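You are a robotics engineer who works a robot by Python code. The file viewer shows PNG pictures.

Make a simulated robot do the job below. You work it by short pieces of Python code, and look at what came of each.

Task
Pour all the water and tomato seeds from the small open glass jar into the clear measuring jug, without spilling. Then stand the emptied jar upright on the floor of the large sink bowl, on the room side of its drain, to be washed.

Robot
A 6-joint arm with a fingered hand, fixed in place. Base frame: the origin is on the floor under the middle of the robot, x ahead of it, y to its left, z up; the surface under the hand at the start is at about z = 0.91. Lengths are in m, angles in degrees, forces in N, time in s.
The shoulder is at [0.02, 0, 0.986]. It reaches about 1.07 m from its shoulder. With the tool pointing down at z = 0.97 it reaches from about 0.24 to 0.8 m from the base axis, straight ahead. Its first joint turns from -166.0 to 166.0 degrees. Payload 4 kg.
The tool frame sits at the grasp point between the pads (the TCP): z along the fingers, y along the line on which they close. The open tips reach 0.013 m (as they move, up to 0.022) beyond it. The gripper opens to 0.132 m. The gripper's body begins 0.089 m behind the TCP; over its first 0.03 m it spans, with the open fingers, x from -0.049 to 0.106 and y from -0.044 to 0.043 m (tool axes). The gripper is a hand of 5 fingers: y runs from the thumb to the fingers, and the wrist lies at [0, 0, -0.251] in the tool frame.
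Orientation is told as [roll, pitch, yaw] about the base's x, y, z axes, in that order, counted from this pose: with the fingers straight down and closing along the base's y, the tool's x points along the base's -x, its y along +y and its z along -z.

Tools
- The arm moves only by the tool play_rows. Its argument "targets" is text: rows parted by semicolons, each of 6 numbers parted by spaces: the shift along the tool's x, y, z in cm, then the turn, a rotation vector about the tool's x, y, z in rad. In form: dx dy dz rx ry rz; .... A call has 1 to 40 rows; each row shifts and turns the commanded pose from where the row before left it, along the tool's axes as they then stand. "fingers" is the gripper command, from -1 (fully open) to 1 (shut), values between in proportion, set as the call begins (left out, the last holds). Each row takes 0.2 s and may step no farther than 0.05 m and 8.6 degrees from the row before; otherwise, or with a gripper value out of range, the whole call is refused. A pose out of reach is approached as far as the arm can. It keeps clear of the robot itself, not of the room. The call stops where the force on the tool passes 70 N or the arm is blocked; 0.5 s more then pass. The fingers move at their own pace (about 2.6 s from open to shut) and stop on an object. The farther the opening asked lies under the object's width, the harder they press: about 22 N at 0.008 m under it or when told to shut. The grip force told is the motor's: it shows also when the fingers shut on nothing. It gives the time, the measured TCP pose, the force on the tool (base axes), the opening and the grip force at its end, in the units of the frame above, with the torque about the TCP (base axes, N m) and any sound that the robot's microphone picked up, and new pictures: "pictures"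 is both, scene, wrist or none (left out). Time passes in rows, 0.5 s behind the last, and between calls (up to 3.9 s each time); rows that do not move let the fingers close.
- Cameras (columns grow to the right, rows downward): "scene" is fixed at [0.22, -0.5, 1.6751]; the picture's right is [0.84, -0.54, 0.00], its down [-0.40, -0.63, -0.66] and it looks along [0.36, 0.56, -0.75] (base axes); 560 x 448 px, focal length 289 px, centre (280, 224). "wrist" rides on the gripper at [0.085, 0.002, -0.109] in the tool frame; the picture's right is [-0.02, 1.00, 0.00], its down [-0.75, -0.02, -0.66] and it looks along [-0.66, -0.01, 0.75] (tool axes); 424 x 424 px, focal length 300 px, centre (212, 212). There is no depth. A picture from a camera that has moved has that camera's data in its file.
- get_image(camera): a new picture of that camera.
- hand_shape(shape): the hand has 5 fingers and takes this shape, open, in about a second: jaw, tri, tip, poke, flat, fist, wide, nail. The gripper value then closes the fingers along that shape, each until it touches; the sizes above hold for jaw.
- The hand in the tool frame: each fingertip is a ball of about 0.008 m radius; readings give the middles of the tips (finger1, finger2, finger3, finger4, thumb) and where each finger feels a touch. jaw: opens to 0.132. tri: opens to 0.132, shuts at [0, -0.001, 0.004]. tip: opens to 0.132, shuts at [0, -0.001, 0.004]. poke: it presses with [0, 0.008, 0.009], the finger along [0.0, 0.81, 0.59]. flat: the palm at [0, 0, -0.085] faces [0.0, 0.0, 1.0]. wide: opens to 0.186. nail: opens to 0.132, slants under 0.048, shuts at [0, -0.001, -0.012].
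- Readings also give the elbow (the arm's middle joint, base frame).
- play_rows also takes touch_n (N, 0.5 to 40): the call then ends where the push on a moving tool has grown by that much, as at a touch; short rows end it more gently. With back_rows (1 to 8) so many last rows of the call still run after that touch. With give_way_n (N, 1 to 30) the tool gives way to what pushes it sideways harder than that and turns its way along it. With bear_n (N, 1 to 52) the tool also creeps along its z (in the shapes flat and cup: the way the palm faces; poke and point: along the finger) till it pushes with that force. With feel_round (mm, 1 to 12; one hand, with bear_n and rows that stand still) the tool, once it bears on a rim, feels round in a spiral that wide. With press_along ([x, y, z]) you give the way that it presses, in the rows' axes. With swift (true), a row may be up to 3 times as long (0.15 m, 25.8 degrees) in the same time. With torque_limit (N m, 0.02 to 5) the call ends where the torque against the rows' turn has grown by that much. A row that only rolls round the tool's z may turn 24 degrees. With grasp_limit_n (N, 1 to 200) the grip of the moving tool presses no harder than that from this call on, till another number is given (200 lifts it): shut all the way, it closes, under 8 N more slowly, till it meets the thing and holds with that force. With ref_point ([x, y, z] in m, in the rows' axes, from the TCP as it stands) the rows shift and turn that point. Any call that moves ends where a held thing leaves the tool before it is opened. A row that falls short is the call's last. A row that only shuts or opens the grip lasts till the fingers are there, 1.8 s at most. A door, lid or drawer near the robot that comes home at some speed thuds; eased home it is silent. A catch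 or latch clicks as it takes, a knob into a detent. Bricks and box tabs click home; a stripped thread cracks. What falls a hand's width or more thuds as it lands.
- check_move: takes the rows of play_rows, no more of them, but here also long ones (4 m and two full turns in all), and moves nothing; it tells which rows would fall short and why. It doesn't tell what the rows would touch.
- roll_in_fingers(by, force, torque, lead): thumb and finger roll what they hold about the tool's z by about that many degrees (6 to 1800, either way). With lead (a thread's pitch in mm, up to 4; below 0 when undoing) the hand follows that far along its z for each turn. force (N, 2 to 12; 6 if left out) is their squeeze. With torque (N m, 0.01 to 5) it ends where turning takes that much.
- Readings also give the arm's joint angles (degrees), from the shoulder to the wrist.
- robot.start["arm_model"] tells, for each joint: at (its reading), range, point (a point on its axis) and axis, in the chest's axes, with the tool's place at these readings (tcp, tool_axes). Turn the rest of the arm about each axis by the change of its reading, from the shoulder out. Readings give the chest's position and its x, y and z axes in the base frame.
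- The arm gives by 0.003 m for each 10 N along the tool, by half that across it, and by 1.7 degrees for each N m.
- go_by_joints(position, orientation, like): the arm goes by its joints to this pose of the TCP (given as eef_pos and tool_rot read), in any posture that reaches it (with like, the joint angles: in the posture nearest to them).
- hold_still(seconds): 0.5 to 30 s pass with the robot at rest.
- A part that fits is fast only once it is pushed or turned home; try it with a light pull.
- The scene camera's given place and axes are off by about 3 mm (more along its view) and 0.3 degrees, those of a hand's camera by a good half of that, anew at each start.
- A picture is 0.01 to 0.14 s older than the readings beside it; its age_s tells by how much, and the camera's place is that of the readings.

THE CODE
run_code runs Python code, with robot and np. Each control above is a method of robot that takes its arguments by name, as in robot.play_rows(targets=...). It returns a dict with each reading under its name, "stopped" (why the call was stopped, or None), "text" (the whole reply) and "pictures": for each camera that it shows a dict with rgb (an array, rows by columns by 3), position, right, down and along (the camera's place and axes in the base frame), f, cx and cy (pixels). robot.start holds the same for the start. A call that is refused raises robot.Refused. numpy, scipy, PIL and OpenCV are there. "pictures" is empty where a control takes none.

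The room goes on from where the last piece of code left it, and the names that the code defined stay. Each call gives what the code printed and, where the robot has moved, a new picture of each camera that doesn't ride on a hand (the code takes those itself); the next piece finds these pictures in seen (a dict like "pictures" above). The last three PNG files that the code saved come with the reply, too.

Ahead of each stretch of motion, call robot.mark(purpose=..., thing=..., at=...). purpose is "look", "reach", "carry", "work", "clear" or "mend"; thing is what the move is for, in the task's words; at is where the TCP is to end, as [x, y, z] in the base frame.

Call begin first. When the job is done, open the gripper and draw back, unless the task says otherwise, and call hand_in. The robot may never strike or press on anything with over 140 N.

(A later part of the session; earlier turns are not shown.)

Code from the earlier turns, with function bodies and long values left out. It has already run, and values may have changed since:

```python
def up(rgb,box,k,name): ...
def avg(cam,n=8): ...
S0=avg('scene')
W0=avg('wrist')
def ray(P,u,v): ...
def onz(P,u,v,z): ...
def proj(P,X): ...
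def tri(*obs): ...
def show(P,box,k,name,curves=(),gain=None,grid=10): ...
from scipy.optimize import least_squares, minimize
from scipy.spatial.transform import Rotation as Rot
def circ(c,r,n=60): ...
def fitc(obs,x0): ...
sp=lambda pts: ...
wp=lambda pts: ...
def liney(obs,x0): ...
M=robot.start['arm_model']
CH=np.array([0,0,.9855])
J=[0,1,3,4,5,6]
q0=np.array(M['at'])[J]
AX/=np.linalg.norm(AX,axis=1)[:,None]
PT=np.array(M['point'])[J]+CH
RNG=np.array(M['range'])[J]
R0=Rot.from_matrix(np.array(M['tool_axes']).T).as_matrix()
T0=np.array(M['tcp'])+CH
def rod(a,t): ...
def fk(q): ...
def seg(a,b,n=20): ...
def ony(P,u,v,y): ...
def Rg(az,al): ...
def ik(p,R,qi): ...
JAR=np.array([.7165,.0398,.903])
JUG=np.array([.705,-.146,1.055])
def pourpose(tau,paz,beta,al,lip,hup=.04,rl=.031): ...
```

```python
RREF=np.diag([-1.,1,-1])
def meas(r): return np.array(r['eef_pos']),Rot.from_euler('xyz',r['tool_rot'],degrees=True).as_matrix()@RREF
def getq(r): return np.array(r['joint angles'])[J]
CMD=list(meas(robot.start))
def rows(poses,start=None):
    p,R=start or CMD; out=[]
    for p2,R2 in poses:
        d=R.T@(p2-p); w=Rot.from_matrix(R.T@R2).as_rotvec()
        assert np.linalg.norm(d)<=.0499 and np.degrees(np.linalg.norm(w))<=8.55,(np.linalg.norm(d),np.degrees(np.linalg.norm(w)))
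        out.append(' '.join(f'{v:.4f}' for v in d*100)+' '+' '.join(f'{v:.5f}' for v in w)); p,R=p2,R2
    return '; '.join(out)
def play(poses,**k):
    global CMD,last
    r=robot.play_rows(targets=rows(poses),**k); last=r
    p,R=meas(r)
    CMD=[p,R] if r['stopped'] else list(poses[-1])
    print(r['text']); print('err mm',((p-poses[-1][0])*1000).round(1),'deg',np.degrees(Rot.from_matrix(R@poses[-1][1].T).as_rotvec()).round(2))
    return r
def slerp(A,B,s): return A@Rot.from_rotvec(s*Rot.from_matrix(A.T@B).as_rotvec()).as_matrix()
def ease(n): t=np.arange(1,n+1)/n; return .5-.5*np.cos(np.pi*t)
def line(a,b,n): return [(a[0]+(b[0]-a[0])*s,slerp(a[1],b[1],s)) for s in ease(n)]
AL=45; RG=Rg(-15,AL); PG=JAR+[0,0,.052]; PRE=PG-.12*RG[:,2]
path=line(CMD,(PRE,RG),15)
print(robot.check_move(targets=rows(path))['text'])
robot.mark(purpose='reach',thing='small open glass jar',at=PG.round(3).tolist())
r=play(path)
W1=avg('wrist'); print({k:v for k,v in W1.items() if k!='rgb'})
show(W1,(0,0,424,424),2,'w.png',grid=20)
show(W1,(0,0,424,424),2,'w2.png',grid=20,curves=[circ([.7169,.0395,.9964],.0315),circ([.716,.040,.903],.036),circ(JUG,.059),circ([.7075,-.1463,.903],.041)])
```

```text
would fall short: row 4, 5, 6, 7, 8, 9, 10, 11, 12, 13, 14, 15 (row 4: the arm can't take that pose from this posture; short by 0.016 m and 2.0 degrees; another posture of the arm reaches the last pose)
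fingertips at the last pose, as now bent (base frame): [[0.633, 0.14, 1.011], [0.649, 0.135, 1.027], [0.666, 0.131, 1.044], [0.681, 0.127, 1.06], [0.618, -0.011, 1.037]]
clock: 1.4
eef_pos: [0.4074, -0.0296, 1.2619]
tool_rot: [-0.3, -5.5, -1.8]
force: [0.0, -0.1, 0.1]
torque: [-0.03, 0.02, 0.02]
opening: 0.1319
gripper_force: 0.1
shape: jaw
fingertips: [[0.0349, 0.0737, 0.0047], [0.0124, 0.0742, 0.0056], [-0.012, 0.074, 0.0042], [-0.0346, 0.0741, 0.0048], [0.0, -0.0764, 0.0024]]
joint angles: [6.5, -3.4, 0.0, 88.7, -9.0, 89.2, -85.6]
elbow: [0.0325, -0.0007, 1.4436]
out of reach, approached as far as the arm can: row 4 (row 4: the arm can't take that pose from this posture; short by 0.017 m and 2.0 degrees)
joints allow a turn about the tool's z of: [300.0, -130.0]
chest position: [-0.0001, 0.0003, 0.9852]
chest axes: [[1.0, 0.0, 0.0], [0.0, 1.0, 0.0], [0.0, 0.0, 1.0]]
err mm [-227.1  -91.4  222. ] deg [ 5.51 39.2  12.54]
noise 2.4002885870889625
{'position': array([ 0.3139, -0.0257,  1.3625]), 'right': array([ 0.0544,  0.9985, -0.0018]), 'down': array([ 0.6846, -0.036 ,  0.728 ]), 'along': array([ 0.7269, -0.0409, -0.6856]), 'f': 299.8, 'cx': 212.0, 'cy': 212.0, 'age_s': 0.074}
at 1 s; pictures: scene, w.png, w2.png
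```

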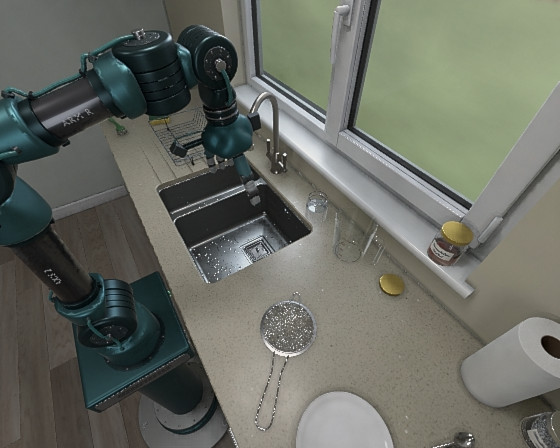

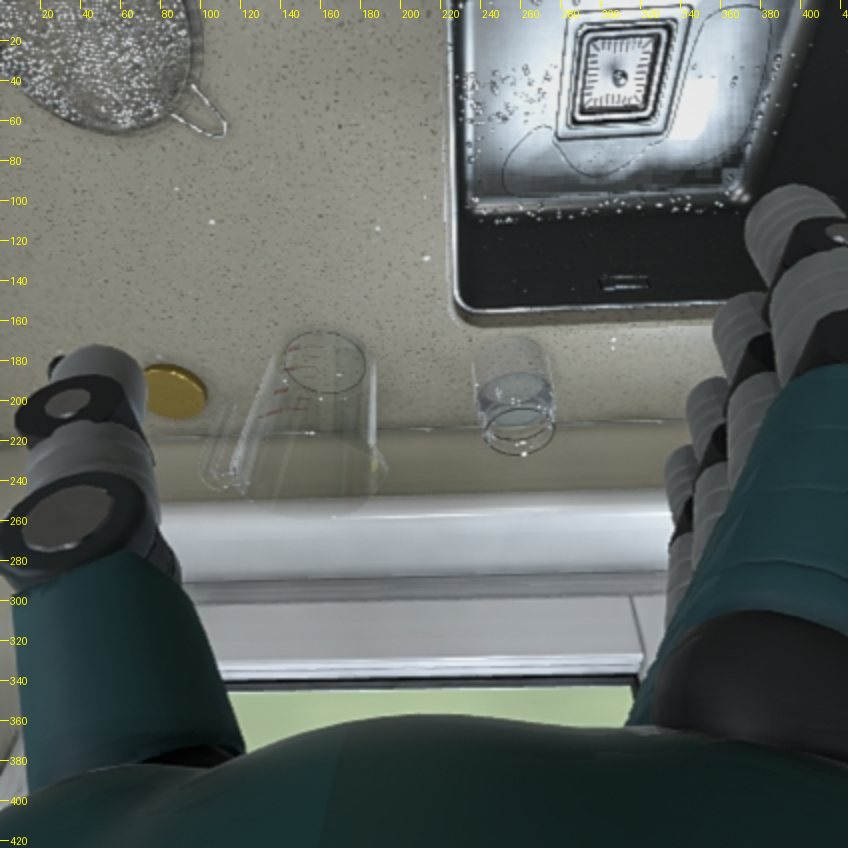

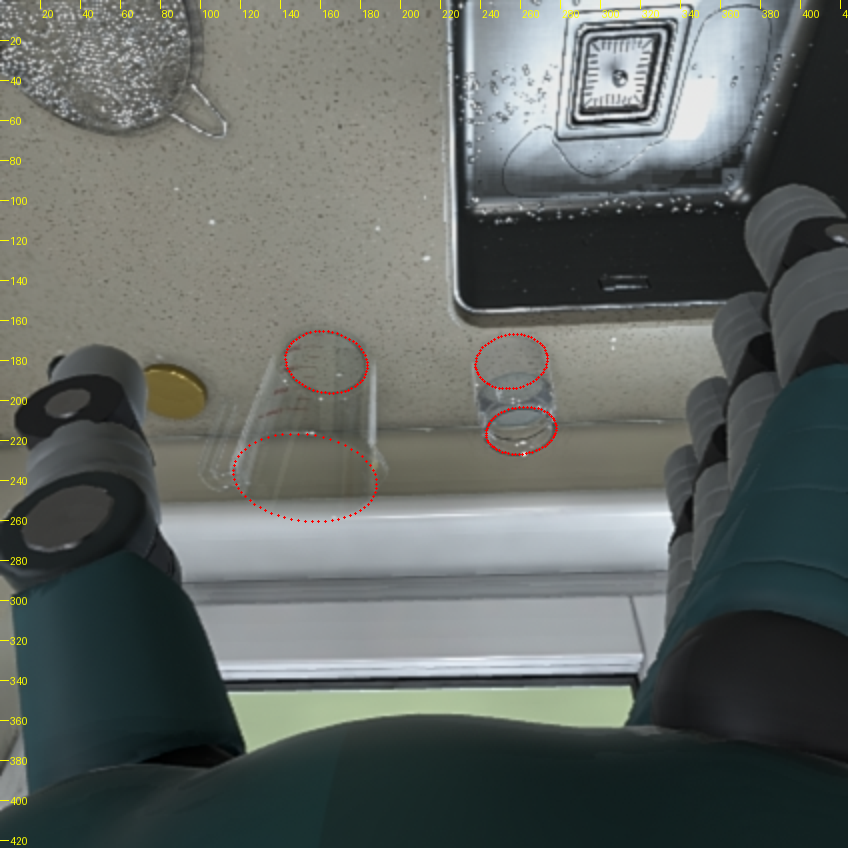

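```python
def jac(q):
    p,R,L=fk(q); Jm=np.zeros((6,6))
    for i in range(6):
        a=L[i][0]@AX[i]; o=L[i][0]@PT[i]+L[i][1]; Jm[:3,i]=np.cross(a,p-o)*3; Jm[3:,i]=a
    return Jm
def det(q): Jm=jac(q); return round(np.linalg.det(Jm),3),round(np.linalg.svd(Jm)[1][-1],3)
CMD=list(meas(last)); qn=getq(last)
print(last['stopped'],fk(qn)[0],CMD[0],det(q0),det(qn))
qg,_=ik(PG,RG,[-12,30,107,19,2,-70]); qp,_=ik(PRE,RG,qg); print('grasp',qg.round(0),det(qg),'pre',qp.round(0),det(qp))
for s in np.linspace(0,1,8):
    q=qn+(qp-qn)*s; print(fk(q)[0].round(3),det(q))
for paz,beta in ((-120,45),(-135,45),(-135,30),(-150,45)):
    q=qg.copy(); print(paz,beta)
    P=np.array([np.cos(np.radians(paz)),np.sin(np.radians(paz)),0])
    for tau in (20,35,50,70,90,110,125,135,145):
        p,R=pourpose(tau,paz,beta,45,JUG-.025*P+[0,0,np.interp(tau,[0,50,90],[.06,.045,.03])]); q,e=ik(p,R,q); print('  ',tau,p.round(3),q.round(0),round(e,3),det(q))
for az in (-70,-90,-105,-120,-135):
  for z in (1.1,.95,.757):
    p=np.array([.385,.15,z]);R=Rg(az,45);q,e=ik(p,R,[-44,50,112,37,53,36]);print('sink',az,z,q.round(0),round(e,3),det(q))
```

```text
None [ 0.40813503 -0.03041095  1.26109377] [ 0.4074 -0.0296  1.2619] (np.float64(0.264), np.float64(0.131)) (np.float64(0.013), np.float64(0.006))
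grasp [-12.  30. 107.  19.   2. -71.] (np.float64(-2.082), np.float64(0.442)) pre [-18.  16. 115.  23.   9. -69.] (np.float64(-1.69), np.float64(0.449))
[ 0.408 -0.03   1.261] (np.float64(0.013), np.float64(0.006))
[ 0.459 -0.013  1.223] (np.float64(-0.297), np.float64(0.123))
[0.503 0.003 1.186] (np.float64(-0.637), np.float64(0.244))
[0.541 0.017 1.15 ] (np.float64(-0.973), np.float64(0.348))
[0.573 0.029 1.116] (np.float64(-1.272), np.float64(0.42))
[0.599 0.039 1.086] (np.float64(-1.503), np.float64(0.441))
[0.62 0.05 1.06] (np.float64(-1.647), np.float64(0.446))
[0.635 0.062 1.04 ] (np.float64(-1.69), np.float64(0.449))
-120 45
   20 [ 0.739 -0.087  1.082] [ -8.  37.  65.  49.  49. -47.] 0.0 (np.float64(-1.136), np.float64(0.195))
   35 [ 0.742 -0.082  1.09 ] [ -1.  30.  75.  23.  47. -24.] 0.0 (np.float64(-1.466), np.float64(0.305))
   50 [ 0.743 -0.081  1.098] [ 6. 26. 81. -0. 40. -8.] 0.0 (np.float64(-1.695), np.float64(0.376))
   70 [ 0.742 -0.083  1.108] [ 16.  24.  88. -24.  25.   6.] 0.0 (np.float64(-1.926), np.float64(0.38))
   90 [ 0.737 -0.09   1.116] [ 25.  26.  94. -42.   9.  12.] 0.0 (np.float64(-2.029), np.float64(0.4))
   110 [ 0.731 -0.101  1.128] [ 31.  31.  98. -59.  -7.  13.] 0.0 (np.float64(-1.955), np.float64(0.425))
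   125 [ 0.725 -0.111  1.133] [ 34.  37. 101. -72. -18.  10.] 0.0 (np.float64(-1.803), np.float64(0.423))
   135 [ 0.721 -0.119  1.135] [ 35.  41. 102. -81. -25.   7.] 0.0 (np.float64(-1.67), np.float64(0.404))
   145 [ 0.716 -0.126  1.136] [ 34.  43. 101. -84. -31.  10.] 0.085 (np.float64(-1.57), np.float64(0.382))
-135 45
   20 [ 0.753 -0.098  1.082] [-10.  52.  35.  81.  57. -67.] 0.033 (np.float64(0.0), np.float64(0.0))
   35 [ 0.757 -0.094  1.09 ] [ -7.  56.  19.  84.  67. -70.] 0.051 (np.float64(0.509), np.float64(0.087))
   50 [ 0.758 -0.093  1.098] [ -3.  61.   4.  84.  78. -70.] 0.125 (np.float64(0.726), np.float64(0.15))
   70 [ 0.757 -0.094  1.108] [  1.  58.   2.  84.  89. -65.] 0.291 (np.float64(0.643), np.float64(0.15))
   90 [ 0.751 -0.1    1.116] [  6.  55.   2.  84. 103. -63.] 0.518 (np.float64(0.515), np.float64(0.126))
   110 [ 0.742 -0.109  1.128] [ 12.  54.   2.  84. 115. -62.] 0.747 (np.float64(0.379), np.float64(0.091))
   125 [ 0.733 -0.118  1.133] [ 13.  52.   2.  84. 115. -56.] 0.938 (np.float64(0.368), np.float64(0.091))
   135 [ 0.727 -0.124  1.135] [ 14.  50.   2.  84. 115. -50.] 1.073 (np.float64(0.36), np.float64(0.091))
   145 [ 0.721 -0.13   1.136] [ 14.  49.   2.  84. 115. -45.] 1.211 (np.float64(0.353), np.float64(0.091))
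-135 30
   20 [ 0.753 -0.098  1.082] [ -9.  52.  38.  84.  60. -58.] 0.165 (np.float64(-0.0), np.float64(0.0))
   35 [ 0.757 -0.094  1.09 ] [ -5.  47.  40.  65.  69. -39.] 0.049 (np.float64(0.0), np.float64(0.0))
   50 [ 0.758 -0.093  1.098] [ -2.  56.  15.  84.  81. -59.] 0.021 (np.float64(0.635), np.float64(0.125))
   70 [ 0.757 -0.094  1.108] [  3.  60.   2.  84.  96. -58.] 0.147 (np.float64(0.602), np.float64(0.141))
   90 [ 0.751 -0.1    1.116] [  9.  58.   2.  84. 111. -58.] 0.37 (np.float64(0.443), np.float64(0.104))
   110 [ 0.742 -0.109  1.128] [ 11.  55.   2.  84. 115. -54.] 0.617 (np.float64(0.385), np.float64(0.091))
   125 [ 0.733 -0.118  1.133] [ 12.  53.   2.  84. 115. -49.] 0.834 (np.float64(0.375), np.float64(0.091))
   135 [ 0.727 -0.124  1.135] [ 12.  51.   2.  84. 115. -45.] 0.984 (np.float64(0.367), np.float64(0.091))
   145 [ 0.721 -0.13   1.136] [ 13.  50.   2.  84. 115. -40.] 1.136 (np.float64(0.36), np.float64(0.091))
-150 45
   20 [ 0.764 -0.112  1.082] [ -9.  53.  36.  84.  55. -57.] 0.15 (np.float64(-0.019), np.float64(0.003))
   35 [ 0.769 -0.109  1.09 ] [ -7.  51.  36.  72.  61. -41.] 0.023 (np.float64(-0.0), np.float64(0.0))
   50 [ 0.77  -0.108  1.098] [ -5.  60.   9.  84.  69. -54.] 0.068 (np.float64(0.689), np.float64(0.128))
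   70 [ 0.768 -0.109  1.108] [ -3.  59.   2.  82.  76. -46.] 0.252 (np.float64(0.726), np.float64(0.154))
   90 [ 0.761 -0.113  1.116] [ -3.  57.   2.  69.  76. -25.] 0.504 (np.float64(0.645), np.float64(0.146))
   110 [ 0.75  -0.12   1.128] [-2. 58.  2. 46. 66. 10.] 0.744 (np.float64(0.472), np.float64(0.117))
   125 [ 0.74  -0.126  1.133] [ 33.  66.   2. -65.  27.  79.] 0.741 (np.float64(0.678), np.float64(0.095))
   135 [ 0.732 -0.13   1.135] [ 35.  74.   2. -65.   6.  70.] 0.795 (np.float64(0.55), np.float64(0.068))
   145 [ 0.725 -0.135  1.136] [ 35.  85.   2. -65. -21.  57.] 0.814 (np.float64(0.247), np.float64(0.03))
sink -70 1.1 [-57.  18. 107.  84.  55. -36.] 0.003 (np.float64(-0.923), np.float64(0.276))
sink -70 0.95 [-55.  25. 123.  56.  46.  -2.] 0.0 (np.float64(-1.233), np.float64(0.409))
sink -70 0.757 [-53.  47. 127.  42.  27.  21.] 0.0 (np.float64(-1.581), np.float64(0.463))
sink -90 1.1 [-52.  21. 105.  84.  63. -25.] 0.12 (np.float64(-0.787), np.float64(0.224))
sink -90 0.95 [-51.  31. 113.  61.  59.   2.] 0.0 (np.float64(-1.073), np.float64(0.306))
sink -90 0.757 [-48.  49. 118.  40.  43.  28.] 0.0 (np.float64(-1.603), np.float64(0.434))
sink -105 1.1 [-47.  23. 103.  84.  70. -16.] 0.19 (np.float64(-0.63), np.float64(0.175))
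sink -105 0.95 [-47.  34. 106.  66.  68.   4.] 0.0 (np.float64(-0.829), np.float64(0.216))
sink -105 0.757 [-44.  50. 112.  37.  53.  36.] 0.0 (np.float64(-1.49), np.float64(0.398))
sink -120 1.1 [-43.  25. 102.  84.  77.  -8.] 0.24 (np.float64(-0.429), np.float64(0.118))
sink -120 0.95 [-42.  38. 100.  72.  77.   5.] 0.0 (np.float64(-0.52), np.float64(0.126))
sink -120 0.757 [-39.  51. 107.  32.  61.  46.] 0.0 (np.float64(-1.327), np.float64(0.364))
sink -135 1.1 [-39.  26. 100.  84.  85.   1.] 0.268 (np.float64(-0.194), np.float64(0.053))
sink -135 0.95 [-38.  41.  95.  81.  85.   3.] 0.0 (np.float64(-0.182), np.float64(0.042))
sink -135 0.757 [-33.  51. 104.  23.  67.  60.] 0.0 (np.float64(-1.181), np.float64(0.354))
at 1 s; pictures: none, as the robot has not moved
```

```python
def eul(R): return Rot.from_matrix(R@RREF.T).as_euler('xyz',degrees=True)
def q7(q): return [float(v) for v in (q[0],q[1],0,q[2],q[3],q[4],q[5])]
robot.mark(purpose='reach',thing='small open glass jar',at=PG.round(3).tolist())
r=robot.go_by_joints(position=PRE.tolist(),orientation=eul(RG).tolist(),like=q7(qp)); last=r
print(r['text'],PRE,eul(RG)); CMD=[PRE,RG]
W2=avg('wrist'); print({k:v for k,v in W2.items() if k!='rgb'})
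show(W2,(0,0,424,424),2,'w.png',grid=20)
show(W2,(0,0,424,424),2,'w2.png',grid=20,curves=[circ([.7169,.0395,.9964],.0315),circ([.716,.040,.903],.036),circ(JUG,.059),circ([.7075,-.1463,.903],.041)])
```

```text
clock: 4.3
eef_pos: [0.6338, 0.0617, 1.0401]
tool_rot: [0.3, -44.9, -15.1]
force: [-0.2, 0.4, 0.4]
torque: [-0.02, 0.03, -0.02]
opening: 0.1319
gripper_force: 0.1
shape: jaw
fingertips: [[0.0349, 0.0737, 0.0047], [0.0124, 0.0742, 0.0056], [-0.012, 0.074, 0.0042], [-0.0346, 0.0741, 0.0048], [0.0, -0.0764, 0.0024]]
joint angles: [-17.6, 15.5, 0.0, 114.8, 22.5, 8.9, -69.3]
elbow: [0.171, 0.0465, 1.4131]
chest position: [-0.0001, 0.0003, 0.9852]
chest axes: [[1.0, 0.0, 0.0], [0.0, 1.0, 0.0], [0.0, 0.0, 1.0]] [0.63453848 0.06176152 1.03985281] [ 1.59027734e-15 -4.50000000e+01 -1.50000000e+01]
noise 2.4305643646319113
{'position': array([0.5023, 0.0985, 1.0565]), 'right': array([0.2721, 0.9621, 0.0183]), 'down': array([ 0.0594, -0.0357,  0.9976]), 'along': array([ 0.9604, -0.2703, -0.067 ]), 'f': 299.8, 'cx': 212.0, 'cy': 212.0, 'age_s': 0.073}
at 4 s; pictures: scene, w.png, w2.png
```

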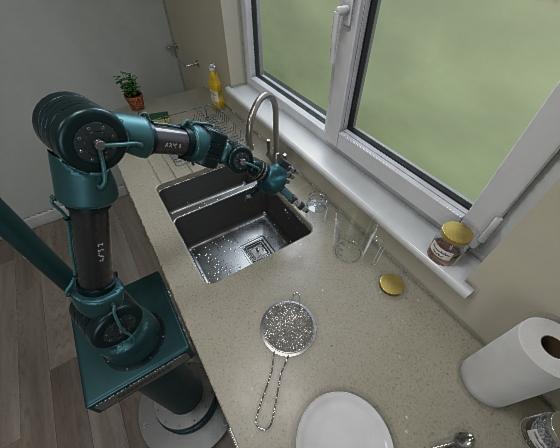

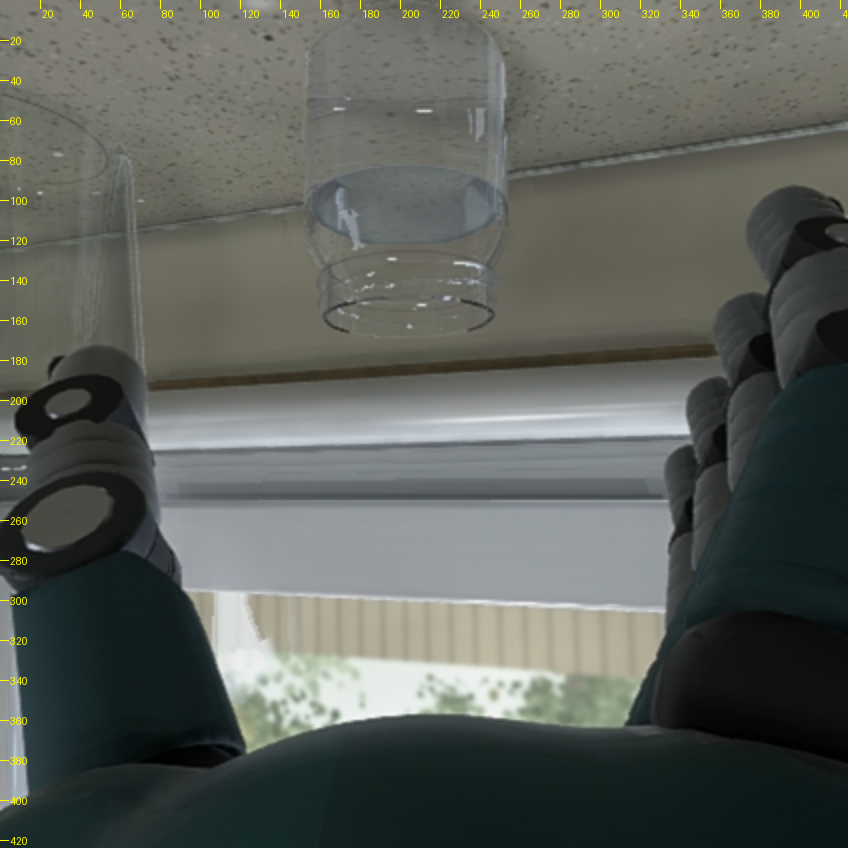

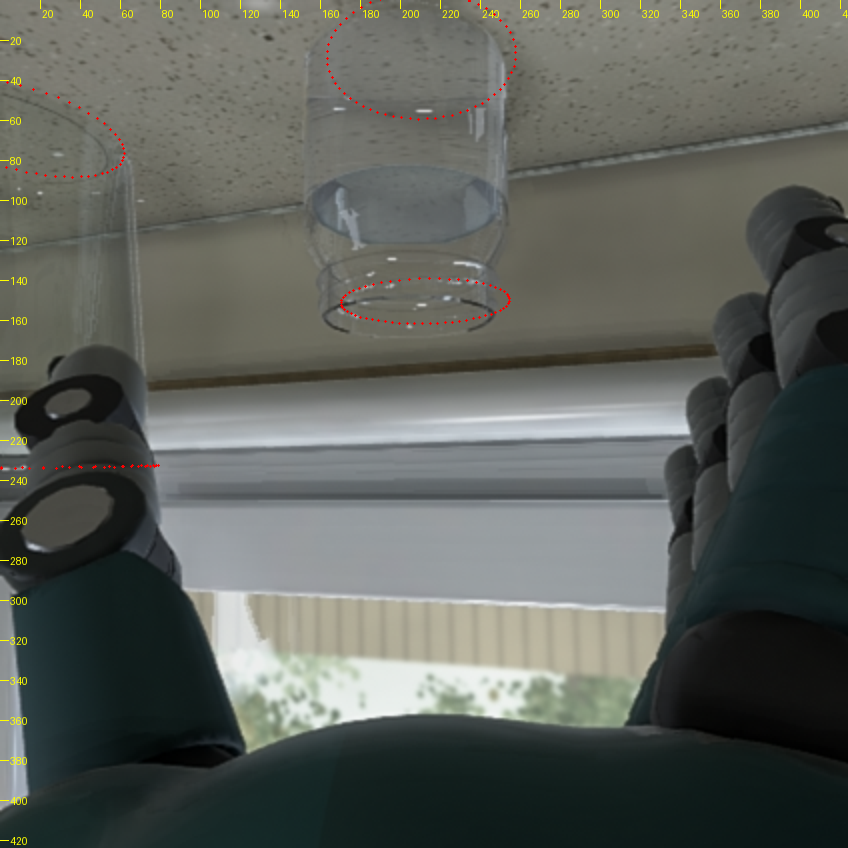

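```python
show(W2,(140,0,270,180),6,'w.png',gain=2)
show(W2,(0,30,110,260),5,'w2.png',gain=2)
show(W1,(90,150,290,270),6,'w3.png',gain=2)
```

```text
at 4 s; pictures: w.png, w2.png, w3.png
```

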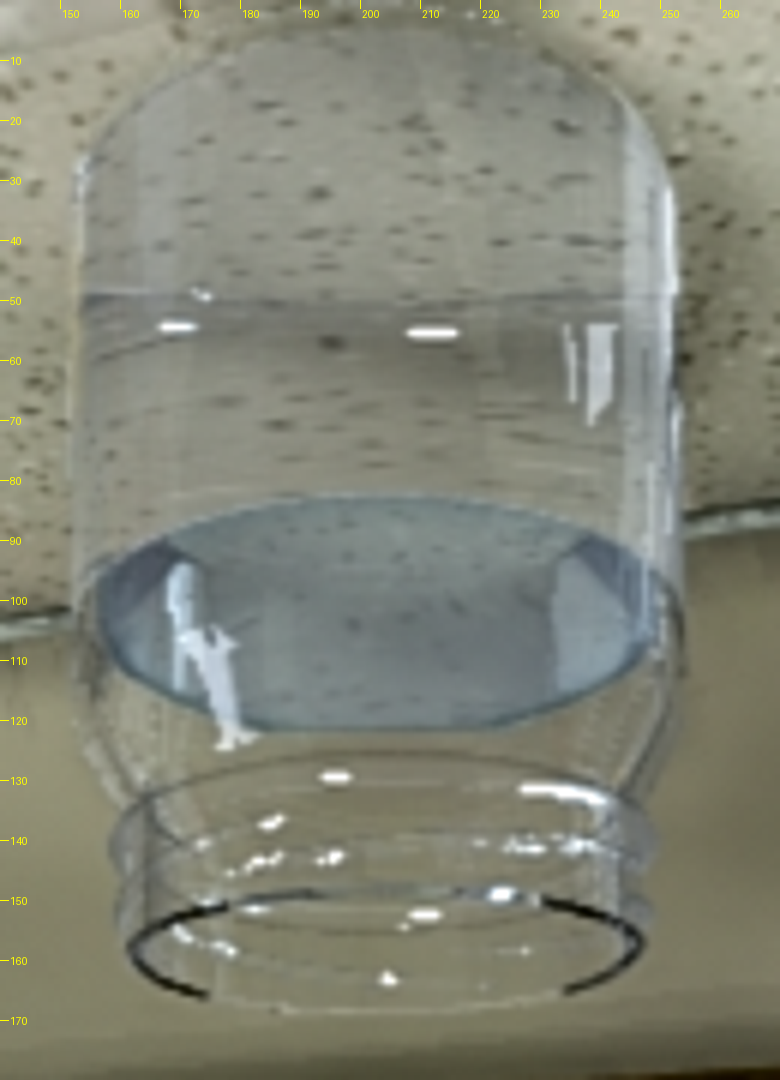

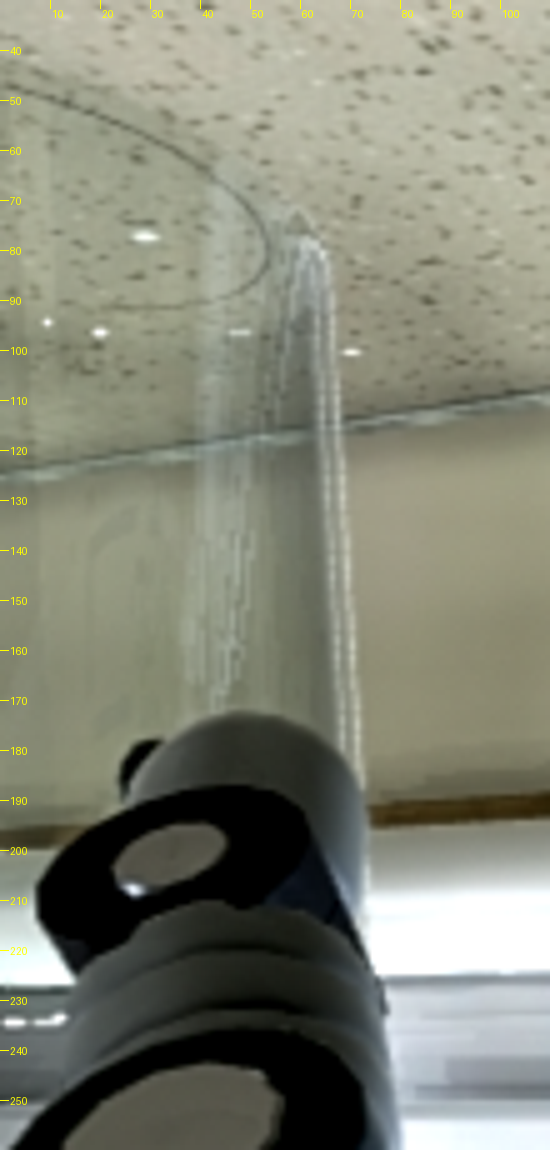

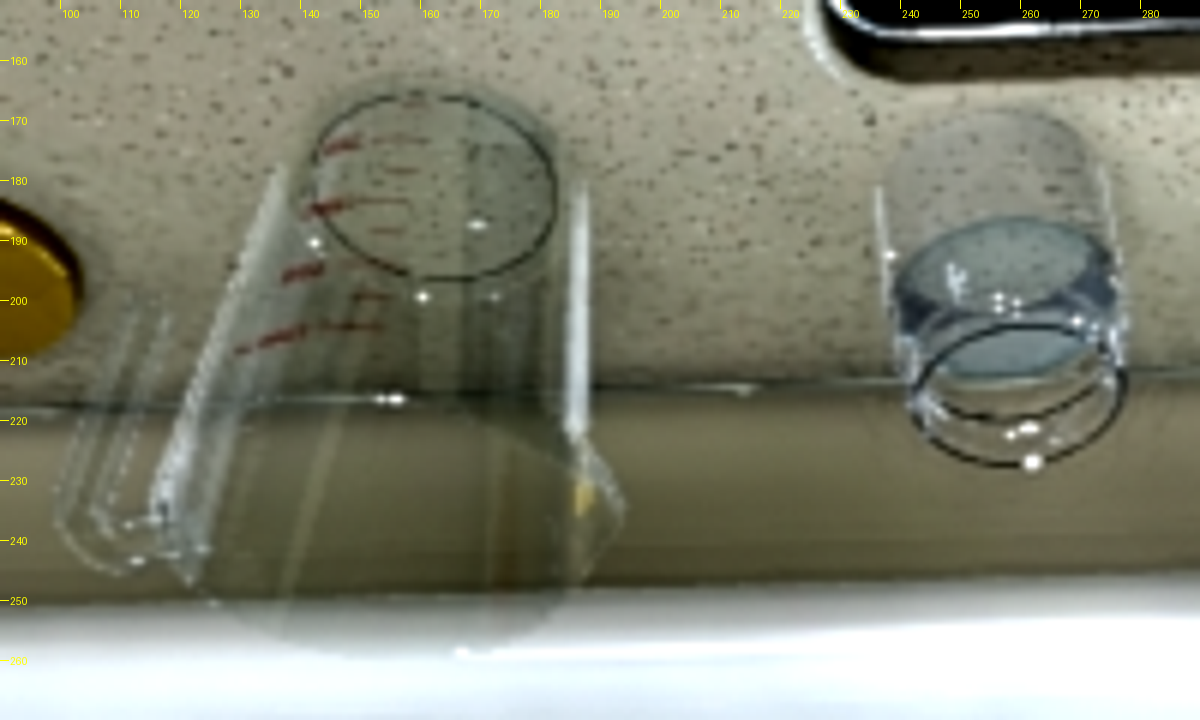

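```python
w1=lambda pts:[(90+x/6,150+y/6) for x,y in pts]
w2=lambda pts:[(140+x/6,y/6) for x,y in pts]
w2b=lambda pts:[(x/5,30+y/5) for x,y in pts]
CAM={'S':S0,'W0':W0,'W1':W1,'W2':W2}
OBS={'jartop':{'S':sp([(127,145),(160,110),(205,100),(255,115),(292,160)]),'W0':wp([(850,385),(880,430),(940,441),(1010,420),(1045,365),(1015,320),(950,308),(890,330)]),
   'W1':w1([(912,405),(940,450),(1010,466),(1090,440),(1124,380),(1095,338),(1030,325),(960,348)]),'W2':w2([(130,950),(165,980),(205,995),(400,1011),(570,993),(625,968),(643,940),(600,913),(545,902),(380,892),(220,906),(160,925)])},
 'water':{'S':sp([(105,225),(140,278),(200,295),(260,280),(290,235),(190,166)]),'W0':wp([(833,290),(870,235),(955,210),(1020,235),(1038,275),(920,365)]),
   'W1':w1([(895,295),(935,240),(1020,216),(1095,240),(1117,280),(1000,378)]),'W2':w2([(98,615),(170,537),(390,494),(590,535),(662,610),(600,690),(150,692)])},
 'jugbase':{'S':sp([(363,635),(385,700),(480,741),(560,715),(592,660),(520,572),(410,570)]),'W0':wp([(290,165),(320,110),(390,87),(470,108),(517,180),(490,238),(415,262),(330,232)]),
   'W1':w1([(313,175),(345,115),(420,93),(510,120),(556,195),(525,258),(450,280),(360,250)]),'W2':w2b([(5,86),(110,117),(210,168),(255,215),(268,255),(240,293),(160,307)])},
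 'jugtop':{'S':sp([(420,248),(540,247),(742,410),(715,340)]),'W0':wp([(160,520),(195,557),(280,600),(370,615),(460,598),(530,545),(380,368),(260,368)]),
   'W1':w1([(190,582),(215,605),(290,645),(400,662),(500,645),(570,600),(470,408),(390,400)])}}
NAMES=list(OBS)
def corr(P,d,wrist):
    Q=dict(P); B=np.stack([P['right'],P['down'],P['along']],1); B2=B@Rot.from_rotvec(d[3:6]).as_matrix()
    Q['position']=P['position']+B@d[:3]; Q['right'],Q['down'],Q['along']=B2.T; return Q
def cams(x):
    C={'S':corr(S0,x[:6],0)}
    for i,k in enumerate(['W0','W1','W2']): C[k]=corr(corr(CAM[k],x[6:12],1),x[12+6*i:18+6*i],1)
    return C
def pdist(P,c,r,pts):
    q=proj(P,circ(c,r,240)); a=q; b=np.roll(q,-1,0); out=[]
    for p in pts:
        t=np.clip(((p-a)*(b-a)).sum(1)/((b-a)**2).sum(1),0,1); v=p-(a+t[:,None]*(b-a)); d=np.linalg.norm(v,axis=1); i=d.argmin()
        out.append(d[i]*np.sign((b-a)[i,0]*v[i,1]-(b-a)[i,1]*v[i,0]))
    return out
PTS=[dict(S=(391.7,284),W0=(93.7,216.5)),dict(S=(257,250.5),W0=(302,81.5),W1=(310,38)),dict(S=(239,246.5),W0=(333.5,53.5)),dict(S=(296.5,293),W0=(130,101),W1=(111,66))]
def f(x):
    C=cams(x); res=[]
    g=x[30:]
    cs={'jartop':(g[0],g[1],g[2],g[3]),'water':(g[0],g[1],g[4],g[5]),'jugbase':(g[6],g[7],g[8],g[9]),'jugtop':(g[6],g[7],g[10],g[11])}
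    for n in NAMES:
        for k,pts in OBS[n].items(): res+=list(np.array(pdist(C[k],cs[n][:3],cs[n][3],np.array(pts)))/(1.5 if n=='jugtop' else .7))
    for o in PTS:
        res+=list(np.ravel([proj(C[k],tri(*[(C[k2],*uv2) for k2,uv2 in o.items()])[0])-uv for k,uv in o.items()]))
    sig=np.r_[.003,.003,.005,[np.radians(.3)]*3,[.002]*3,[np.radians(.2)]*3,([.0007]*3+[np.radians(.12)]*3)*3]
    return np.r_[res,x[:30]/sig]
s=least_squares(f,np.r_[np.zeros(30),.717,.036,1.0,.031,.96,.035,.705,-.148,.91,.04,1.055,.058],x_scale=.001)
XB=s.x; print(s.cost,len(s.fun)); print(XB[30:].round(4)); print(np.sqrt(np.diag(np.linalg.inv(s.jac.T@s.jac)))[30:].round(4))
print(XB[:3],np.degrees(XB[3:6]),XB[6:9],np.degrees(XB[9:12]))
C=cams(XB); g=XB[30:]
for o in PTS: print(tri(*[(C[k2],*uv2) for k2,uv2 in o.items()])[0].round(4))
show(C['W2'],(0,0,424,260),3,'w2.png',grid=20,curves=[circ(g[:3],g[3]),circ([g[0],g[1],.908],.037),circ([g[0],g[1],.972],.037),circ([g[0],g[1],g[4]],g[5]),circ([g[6],g[7],g[10]],g[11]),circ(g[6:9],g[9])])
show(C['S'],(295,180,405,275),9,'s2.png',gain=2,curves=[circ(g[:3],g[3]),circ([g[0],g[1],.908],.037),circ([g[6],g[7],g[10]],g[11]),circ(g[6:9],g[9])])
```

```text
13.359411148261206 158
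[ 0.7091  0.0355  1.0044  0.0308  0.9639  0.0346  0.7004 -0.1476  0.9103
  0.0402  1.0566  0.0587]
[0.002  0.0021 0.002  0.0003 0.0022 0.0003 0.0019 0.0022 0.0025 0.0004
 0.0023 0.001 ]
[-0.00074734  0.00053648  0.00163358] [-0.00310378 -0.13588167  0.15119994] [-7.08853585e-05  2.43071621e-04  1.65001890e-04] [-0.02187098 -0.11409427  0.05550647]
[ 0.725  -0.3104  0.919 ]
[0.5185 0.153  0.7076]
[0.462  0.2062 0.7146]
[ 0.4753 -0.1814  0.915 ]
at 4 s; pictures: w2.png, s2.png
```

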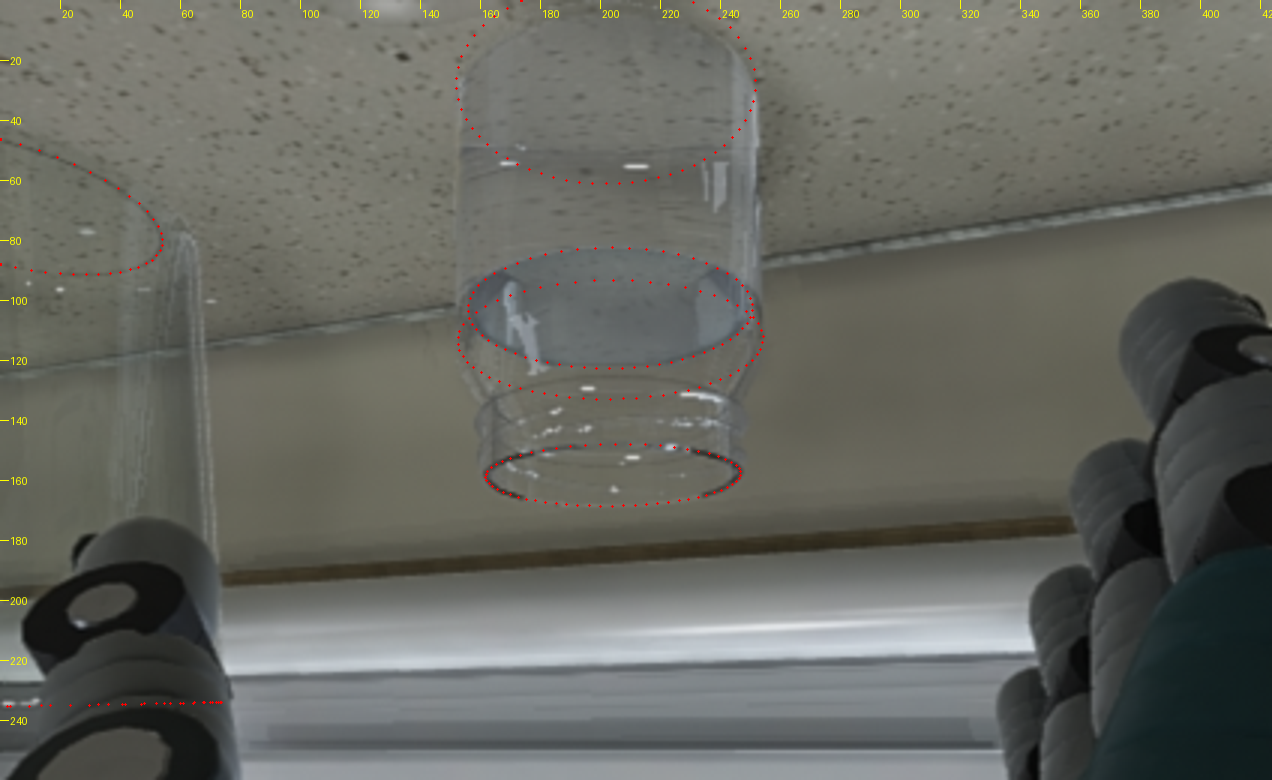

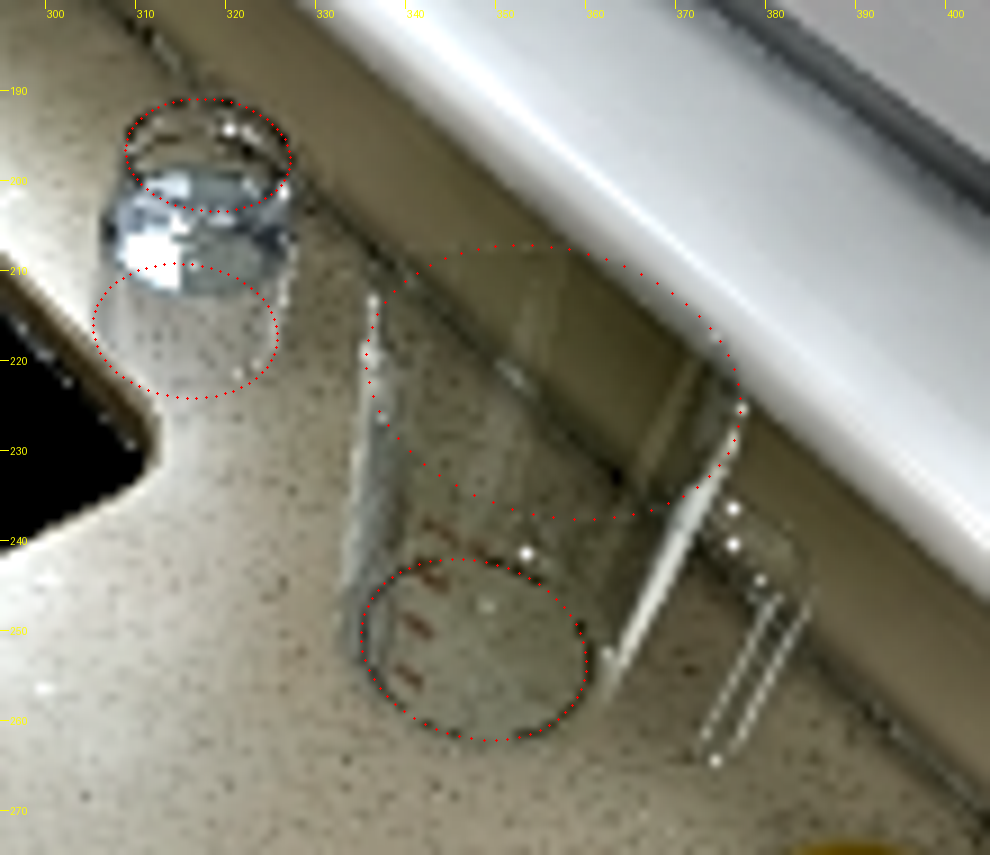

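```python
JAR=np.array([.7091,.0355,.909]); JUG=np.array([.7004,-.1476,1.057]); RJ=.058
PG=JAR+[0,0,.045]-.012*RG[:,2]; print(PG)
def checked(path):
    t=robot.check_move(targets=rows(path))['text']; print(t.split('\n')[0]); assert 'would fall short' not in t; return path
path=checked(line(CMD,(PG,RG),8))
robot.mark(purpose='reach',thing='small open glass jar',at=PG.round(3).tolist())
r=play(path,fingers=-.55)
p,R=meas(r); print((p+np.array(r['fingertips'])@R.T-JAR).round(4))
W3=avg('wrist')
show(W3,(0,0,424,424),2,'w.png',grid=20,curves=[circ(JAR+[0,0,.095],.031),circ(JAR,.037)])
S3=avg('scene',3); show(S3,(240,150,405,275),6,'s2.png')
```

```text
[0.70090385 0.03769615 0.96248528]
every row is in reach
clock: 6.4
eef_pos: [0.6993, 0.0367, 0.9635]
tool_rot: [0.2, -44.9, -15.2]
force: [-0.4, 0.1, -0.7]
torque: [0.0, 0.0, -0.02]
opening: 0.1023
gripper_force: 0.0
shape: jaw
fingertips: [[0.0354, 0.0582, 0.0058], [0.0121, 0.0594, 0.0061], [-0.0116, 0.0588, 0.0061], [-0.0359, 0.0588, 0.006], [0.0001, -0.0598, 0.004]]
joint angles: [-12.2, 27.2, 0.0, 109.8, 18.6, 1.3, -70.4]
elbow: [0.2576, 0.052, 1.3707]
joints allow a turn about the tool's z of: [240.0, -100.0]
chest position: [-0.0001, 0.0003, 0.9852]
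chest axes: [[1.0, 0.0, 0.0], [0.0, 1.0, 0.0], [0.0, 0.0, 1.0]]
err mm [-1.6 -1.   1. ] deg [ 0.16  0.06 -0.06]
[[-0.0149  0.0629  0.0255]
 [ 0.0015  0.0597  0.0418]
 [ 0.0176  0.0547  0.0585]
 [ 0.0341  0.0502  0.0757]
 [-0.0227 -0.0573  0.0514]]
noise 1.2374736471552754
noise 1.080026371763844
at 6 s; pictures: scene, w.png, s2.png
```

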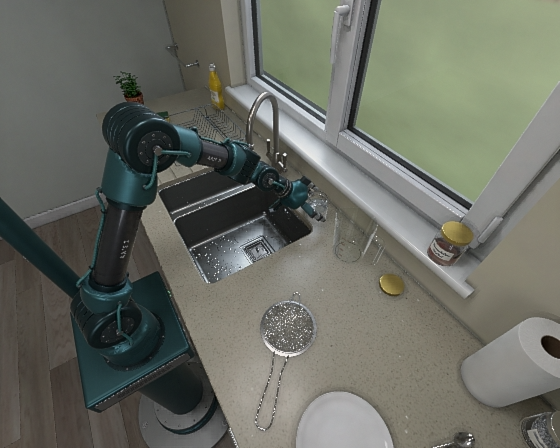

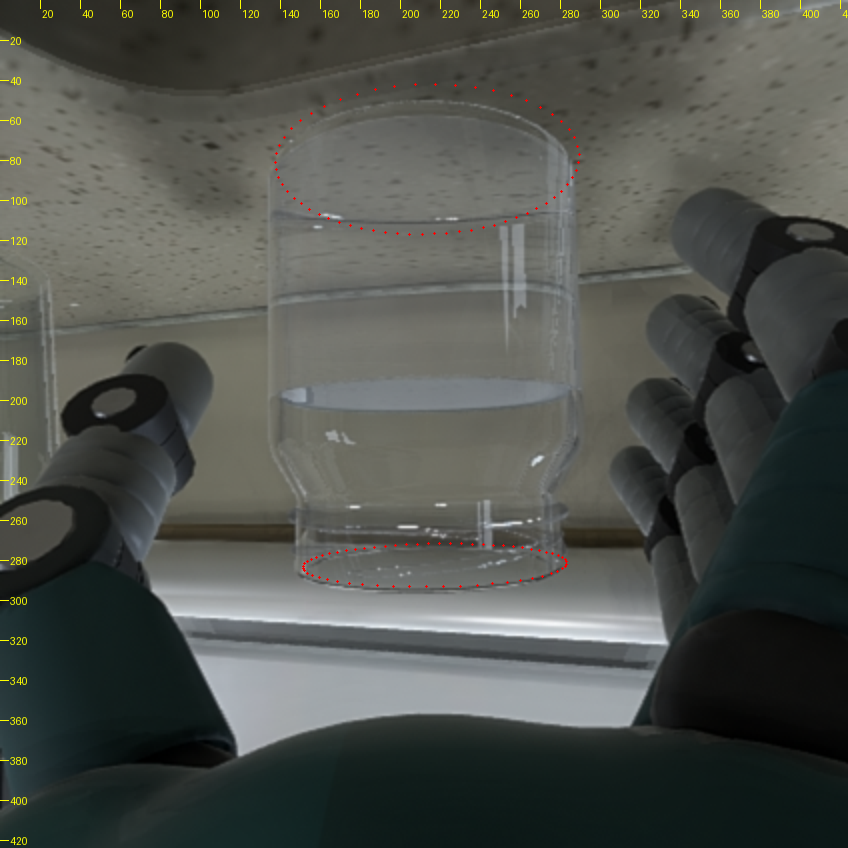

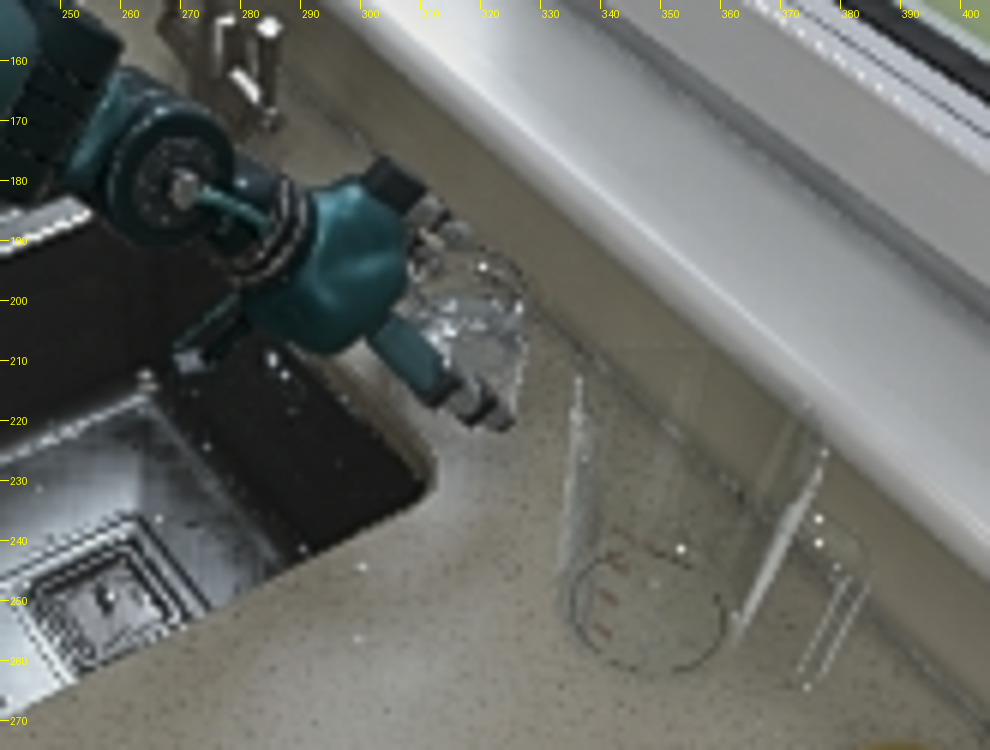

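```python
PG2=PG+.008*RG[:,2]+.0008*RG[:,1]
robot.mark(purpose='reach',thing='small open glass jar',at=PG2.round(3).tolist())
r=play([(PG2,RG)]*6,fingers=1)
pG,RGm=meas(r); print((pG+np.array(r['fingertips'])@RGm.T-JAR).round(4))
W4=avg('wrist')
show(W4,(0,0,424,424),2,'w.png',grid=20,curves=[circ(JAR+[0,0,.095],.031),circ(JAR,.037)])
```

```text
clock: 8.2
eef_pos: [0.7054, 0.0372, 0.9569]
tool_rot: [0.3, -44.9, -15.2]
force: [0.6, 1.5, 0.3]
mean force: [0.36, 0.17, 0.06]
torque: [0.01, 0.03, -0.04]
opening: 0.0721
gripper_force: 0.2
shape: jaw
fingertips: [[0.0343, 0.0415, 0.0049], [0.0116, 0.0418, 0.0047], [-0.0123, 0.0412, 0.0052], [-0.0348, 0.0406, 0.0046], [0.0, -0.0488, 0.0032]]
touch: [-, [0.0113, 0.034, 0.0063], [-0.0094, 0.0348, 0.0042], -, -]
joint angles: [-11.9, 28.2, 0.0, 109.0, 18.4, 1.0, -70.5]
elbow: [0.2657, 0.0513, 1.3664]
joints allow a turn about the tool's z of: [240.0, -100.0]
chest position: [-0.0001, 0.0003, 0.9852]
chest axes: [[1.0, 0.0, 0.0], [0.0, 1.0, 0.0], [0.0, 0.0, 1.0]]
err mm [-1.2  0.2  0.1] deg [0.23 0.04 0.01]
[[-0.0131  0.0473  0.0204]
 [ 0.0024  0.0434  0.0365]
 [ 0.0189  0.0383  0.0531]
 [ 0.0337  0.0336  0.0694]
 [-0.0141 -0.046   0.0455]]
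noise 2.926580737322153
at 8 s; pictures: scene, w.png
```

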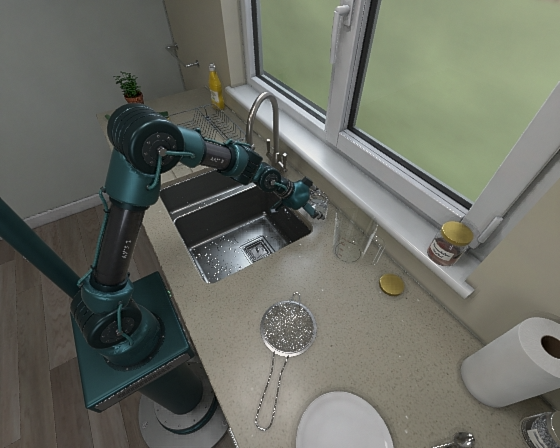

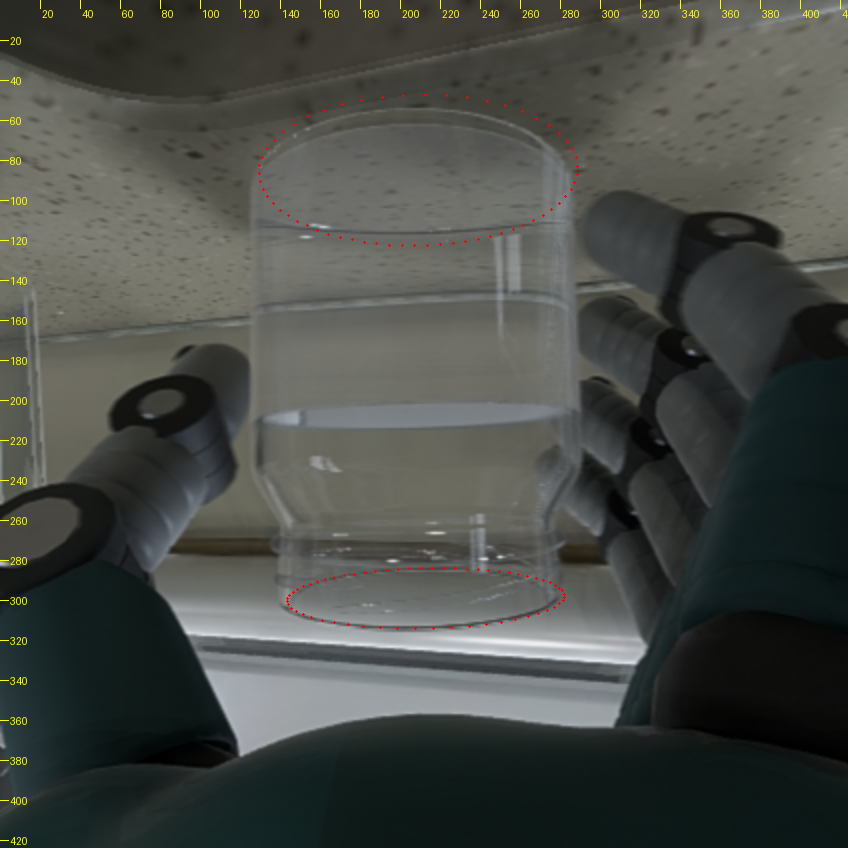

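```python
r=robot.hold_still(seconds=0.6); last=r; print(r['text'])
pG,RGm=meas(r); print((pG+np.array(r['fingertips'])@RGm.T-JAR).round(4))
W4=avg('wrist')
show(W4,(0,0,424,424),2,'w.png',grid=20,curves=[circ(JAR+[0,0,.095],.031),circ(JAR,.037)])
```

```text
clock: 9.0
eef_pos: [0.7055, 0.0375, 0.957]
tool_rot: [0.3, -44.9, -15.1]
force: [-0.8, 1.4, 0.0]
mean force: [0.4, 0.15, 0.26]
torque: [0.02, -0.01, 0.02]
opening: 0.0672
gripper_force: 15.2
shape: jaw
fingertips: [[0.0347, 0.0364, 0.0061], [0.012, 0.0438, 0.0048], [-0.0122, 0.0429, 0.0055], [-0.0346, 0.0301, 0.0057], [-0.0002, -0.0484, 0.0031]]
touch: [-, -, -, [-0.0308, 0.0264, 0.0054], [-0.0001, -0.0382, 0.0031]]
joint angles: [-12.0, 28.2, 0.0, 109.0, 18.4, 1.1, -70.5]
elbow: [0.2657, 0.0513, 1.3664]
chest position: [-0.0001, 0.0003, 0.9852]
chest axes: [[1.0, 0.0, 0.0], [0.0, 1.0, 0.0], [0.0, 0.0, 1.0]]
[[-0.0138  0.0425  0.0193]
 [ 0.0027  0.0457  0.0363]
 [ 0.0195  0.0402  0.0529]
 [ 0.0317  0.0237  0.0685]
 [-0.0138 -0.0454  0.0458]]
noise 2.1980466139517247
at 9 s; pictures: scene, w.png
```

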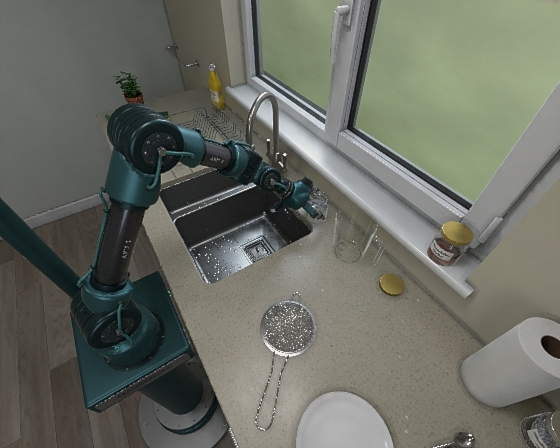

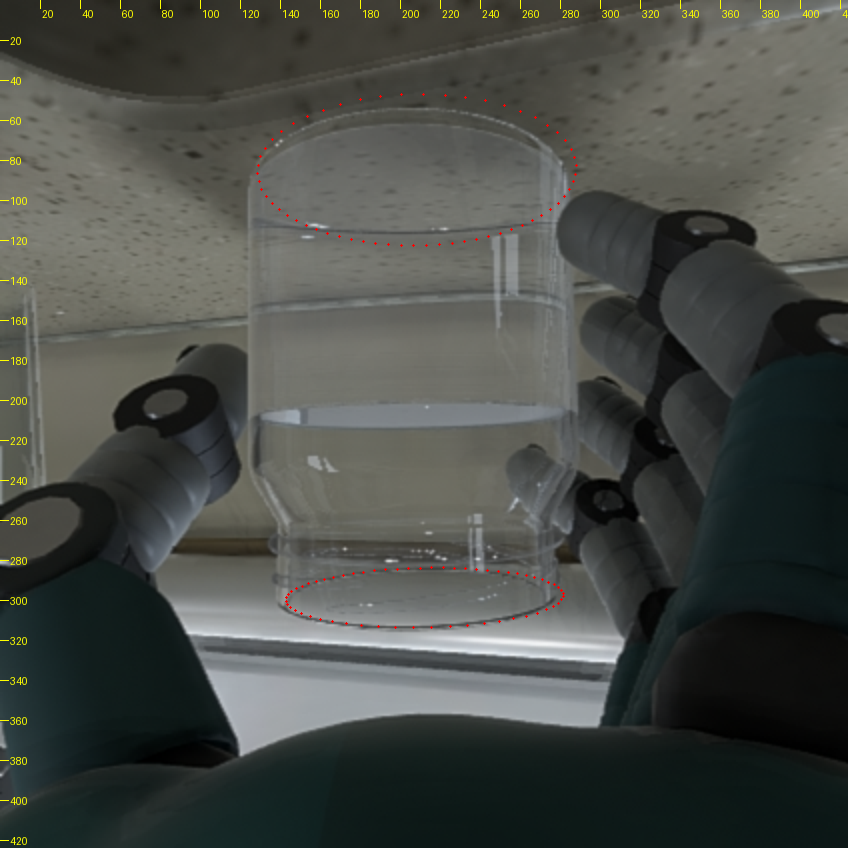

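```python
r=robot.hold_still(seconds=1.0); last=r; print(r['text'])
pG,RGm=meas(r); print((pG+np.array(r['fingertips'])@RGm.T-JAR).round(4))
W5=avg('wrist')
show(W5,(0,0,424,424),2,'w.png',grid=20,curves=[circ(JAR+[0,0,.095],.031),circ(JAR,.037)])
```

```text
clock: 10.0
eef_pos: [0.7055, 0.0369, 0.9569]
tool_rot: [0.3, -44.9, -15.1]
force: [0.2, -1.3, 0.7]
mean force: [0.39, -1.14, -0.01]
torque: [0.02, -0.01, 0.01]
opening: 0.0623
gripper_force: 21.9
shape: jaw
fingertips: [[0.0352, 0.0335, 0.0048], [0.0115, 0.0408, 0.0041], [-0.0117, 0.0402, 0.0046], [-0.0342, 0.0308, 0.0046], [-0.0006, -0.0436, 0.0029]]
touch: [[0.0334, 0.029, 0.0064], [0.0107, 0.0347, 0.0062], [-0.0097, 0.035, 0.0033], [-0.0301, 0.0253, 0.0034], [0.0003, -0.0372, 0.0023]]
joint angles: [-11.9, 28.2, 0.0, 108.9, 18.4, 1.2, -70.5]
elbow: [0.2657, 0.0513, 1.3664]
chest position: [-0.0001, 0.0003, 0.9852]
chest axes: [[1.0, 0.0, 0.0], [0.0, 1.0, 0.0], [0.0, 0.0, 1.0]]
[[-0.0158  0.0394  0.0198]
 [ 0.0018  0.0422  0.037 ]
 [ 0.0179  0.0373  0.053 ]
 [ 0.0308  0.024   0.0689]
 [-0.0124 -0.0414  0.0461]]
noise 5.963404979411204
at 10 s; pictures: scene, w.png
```

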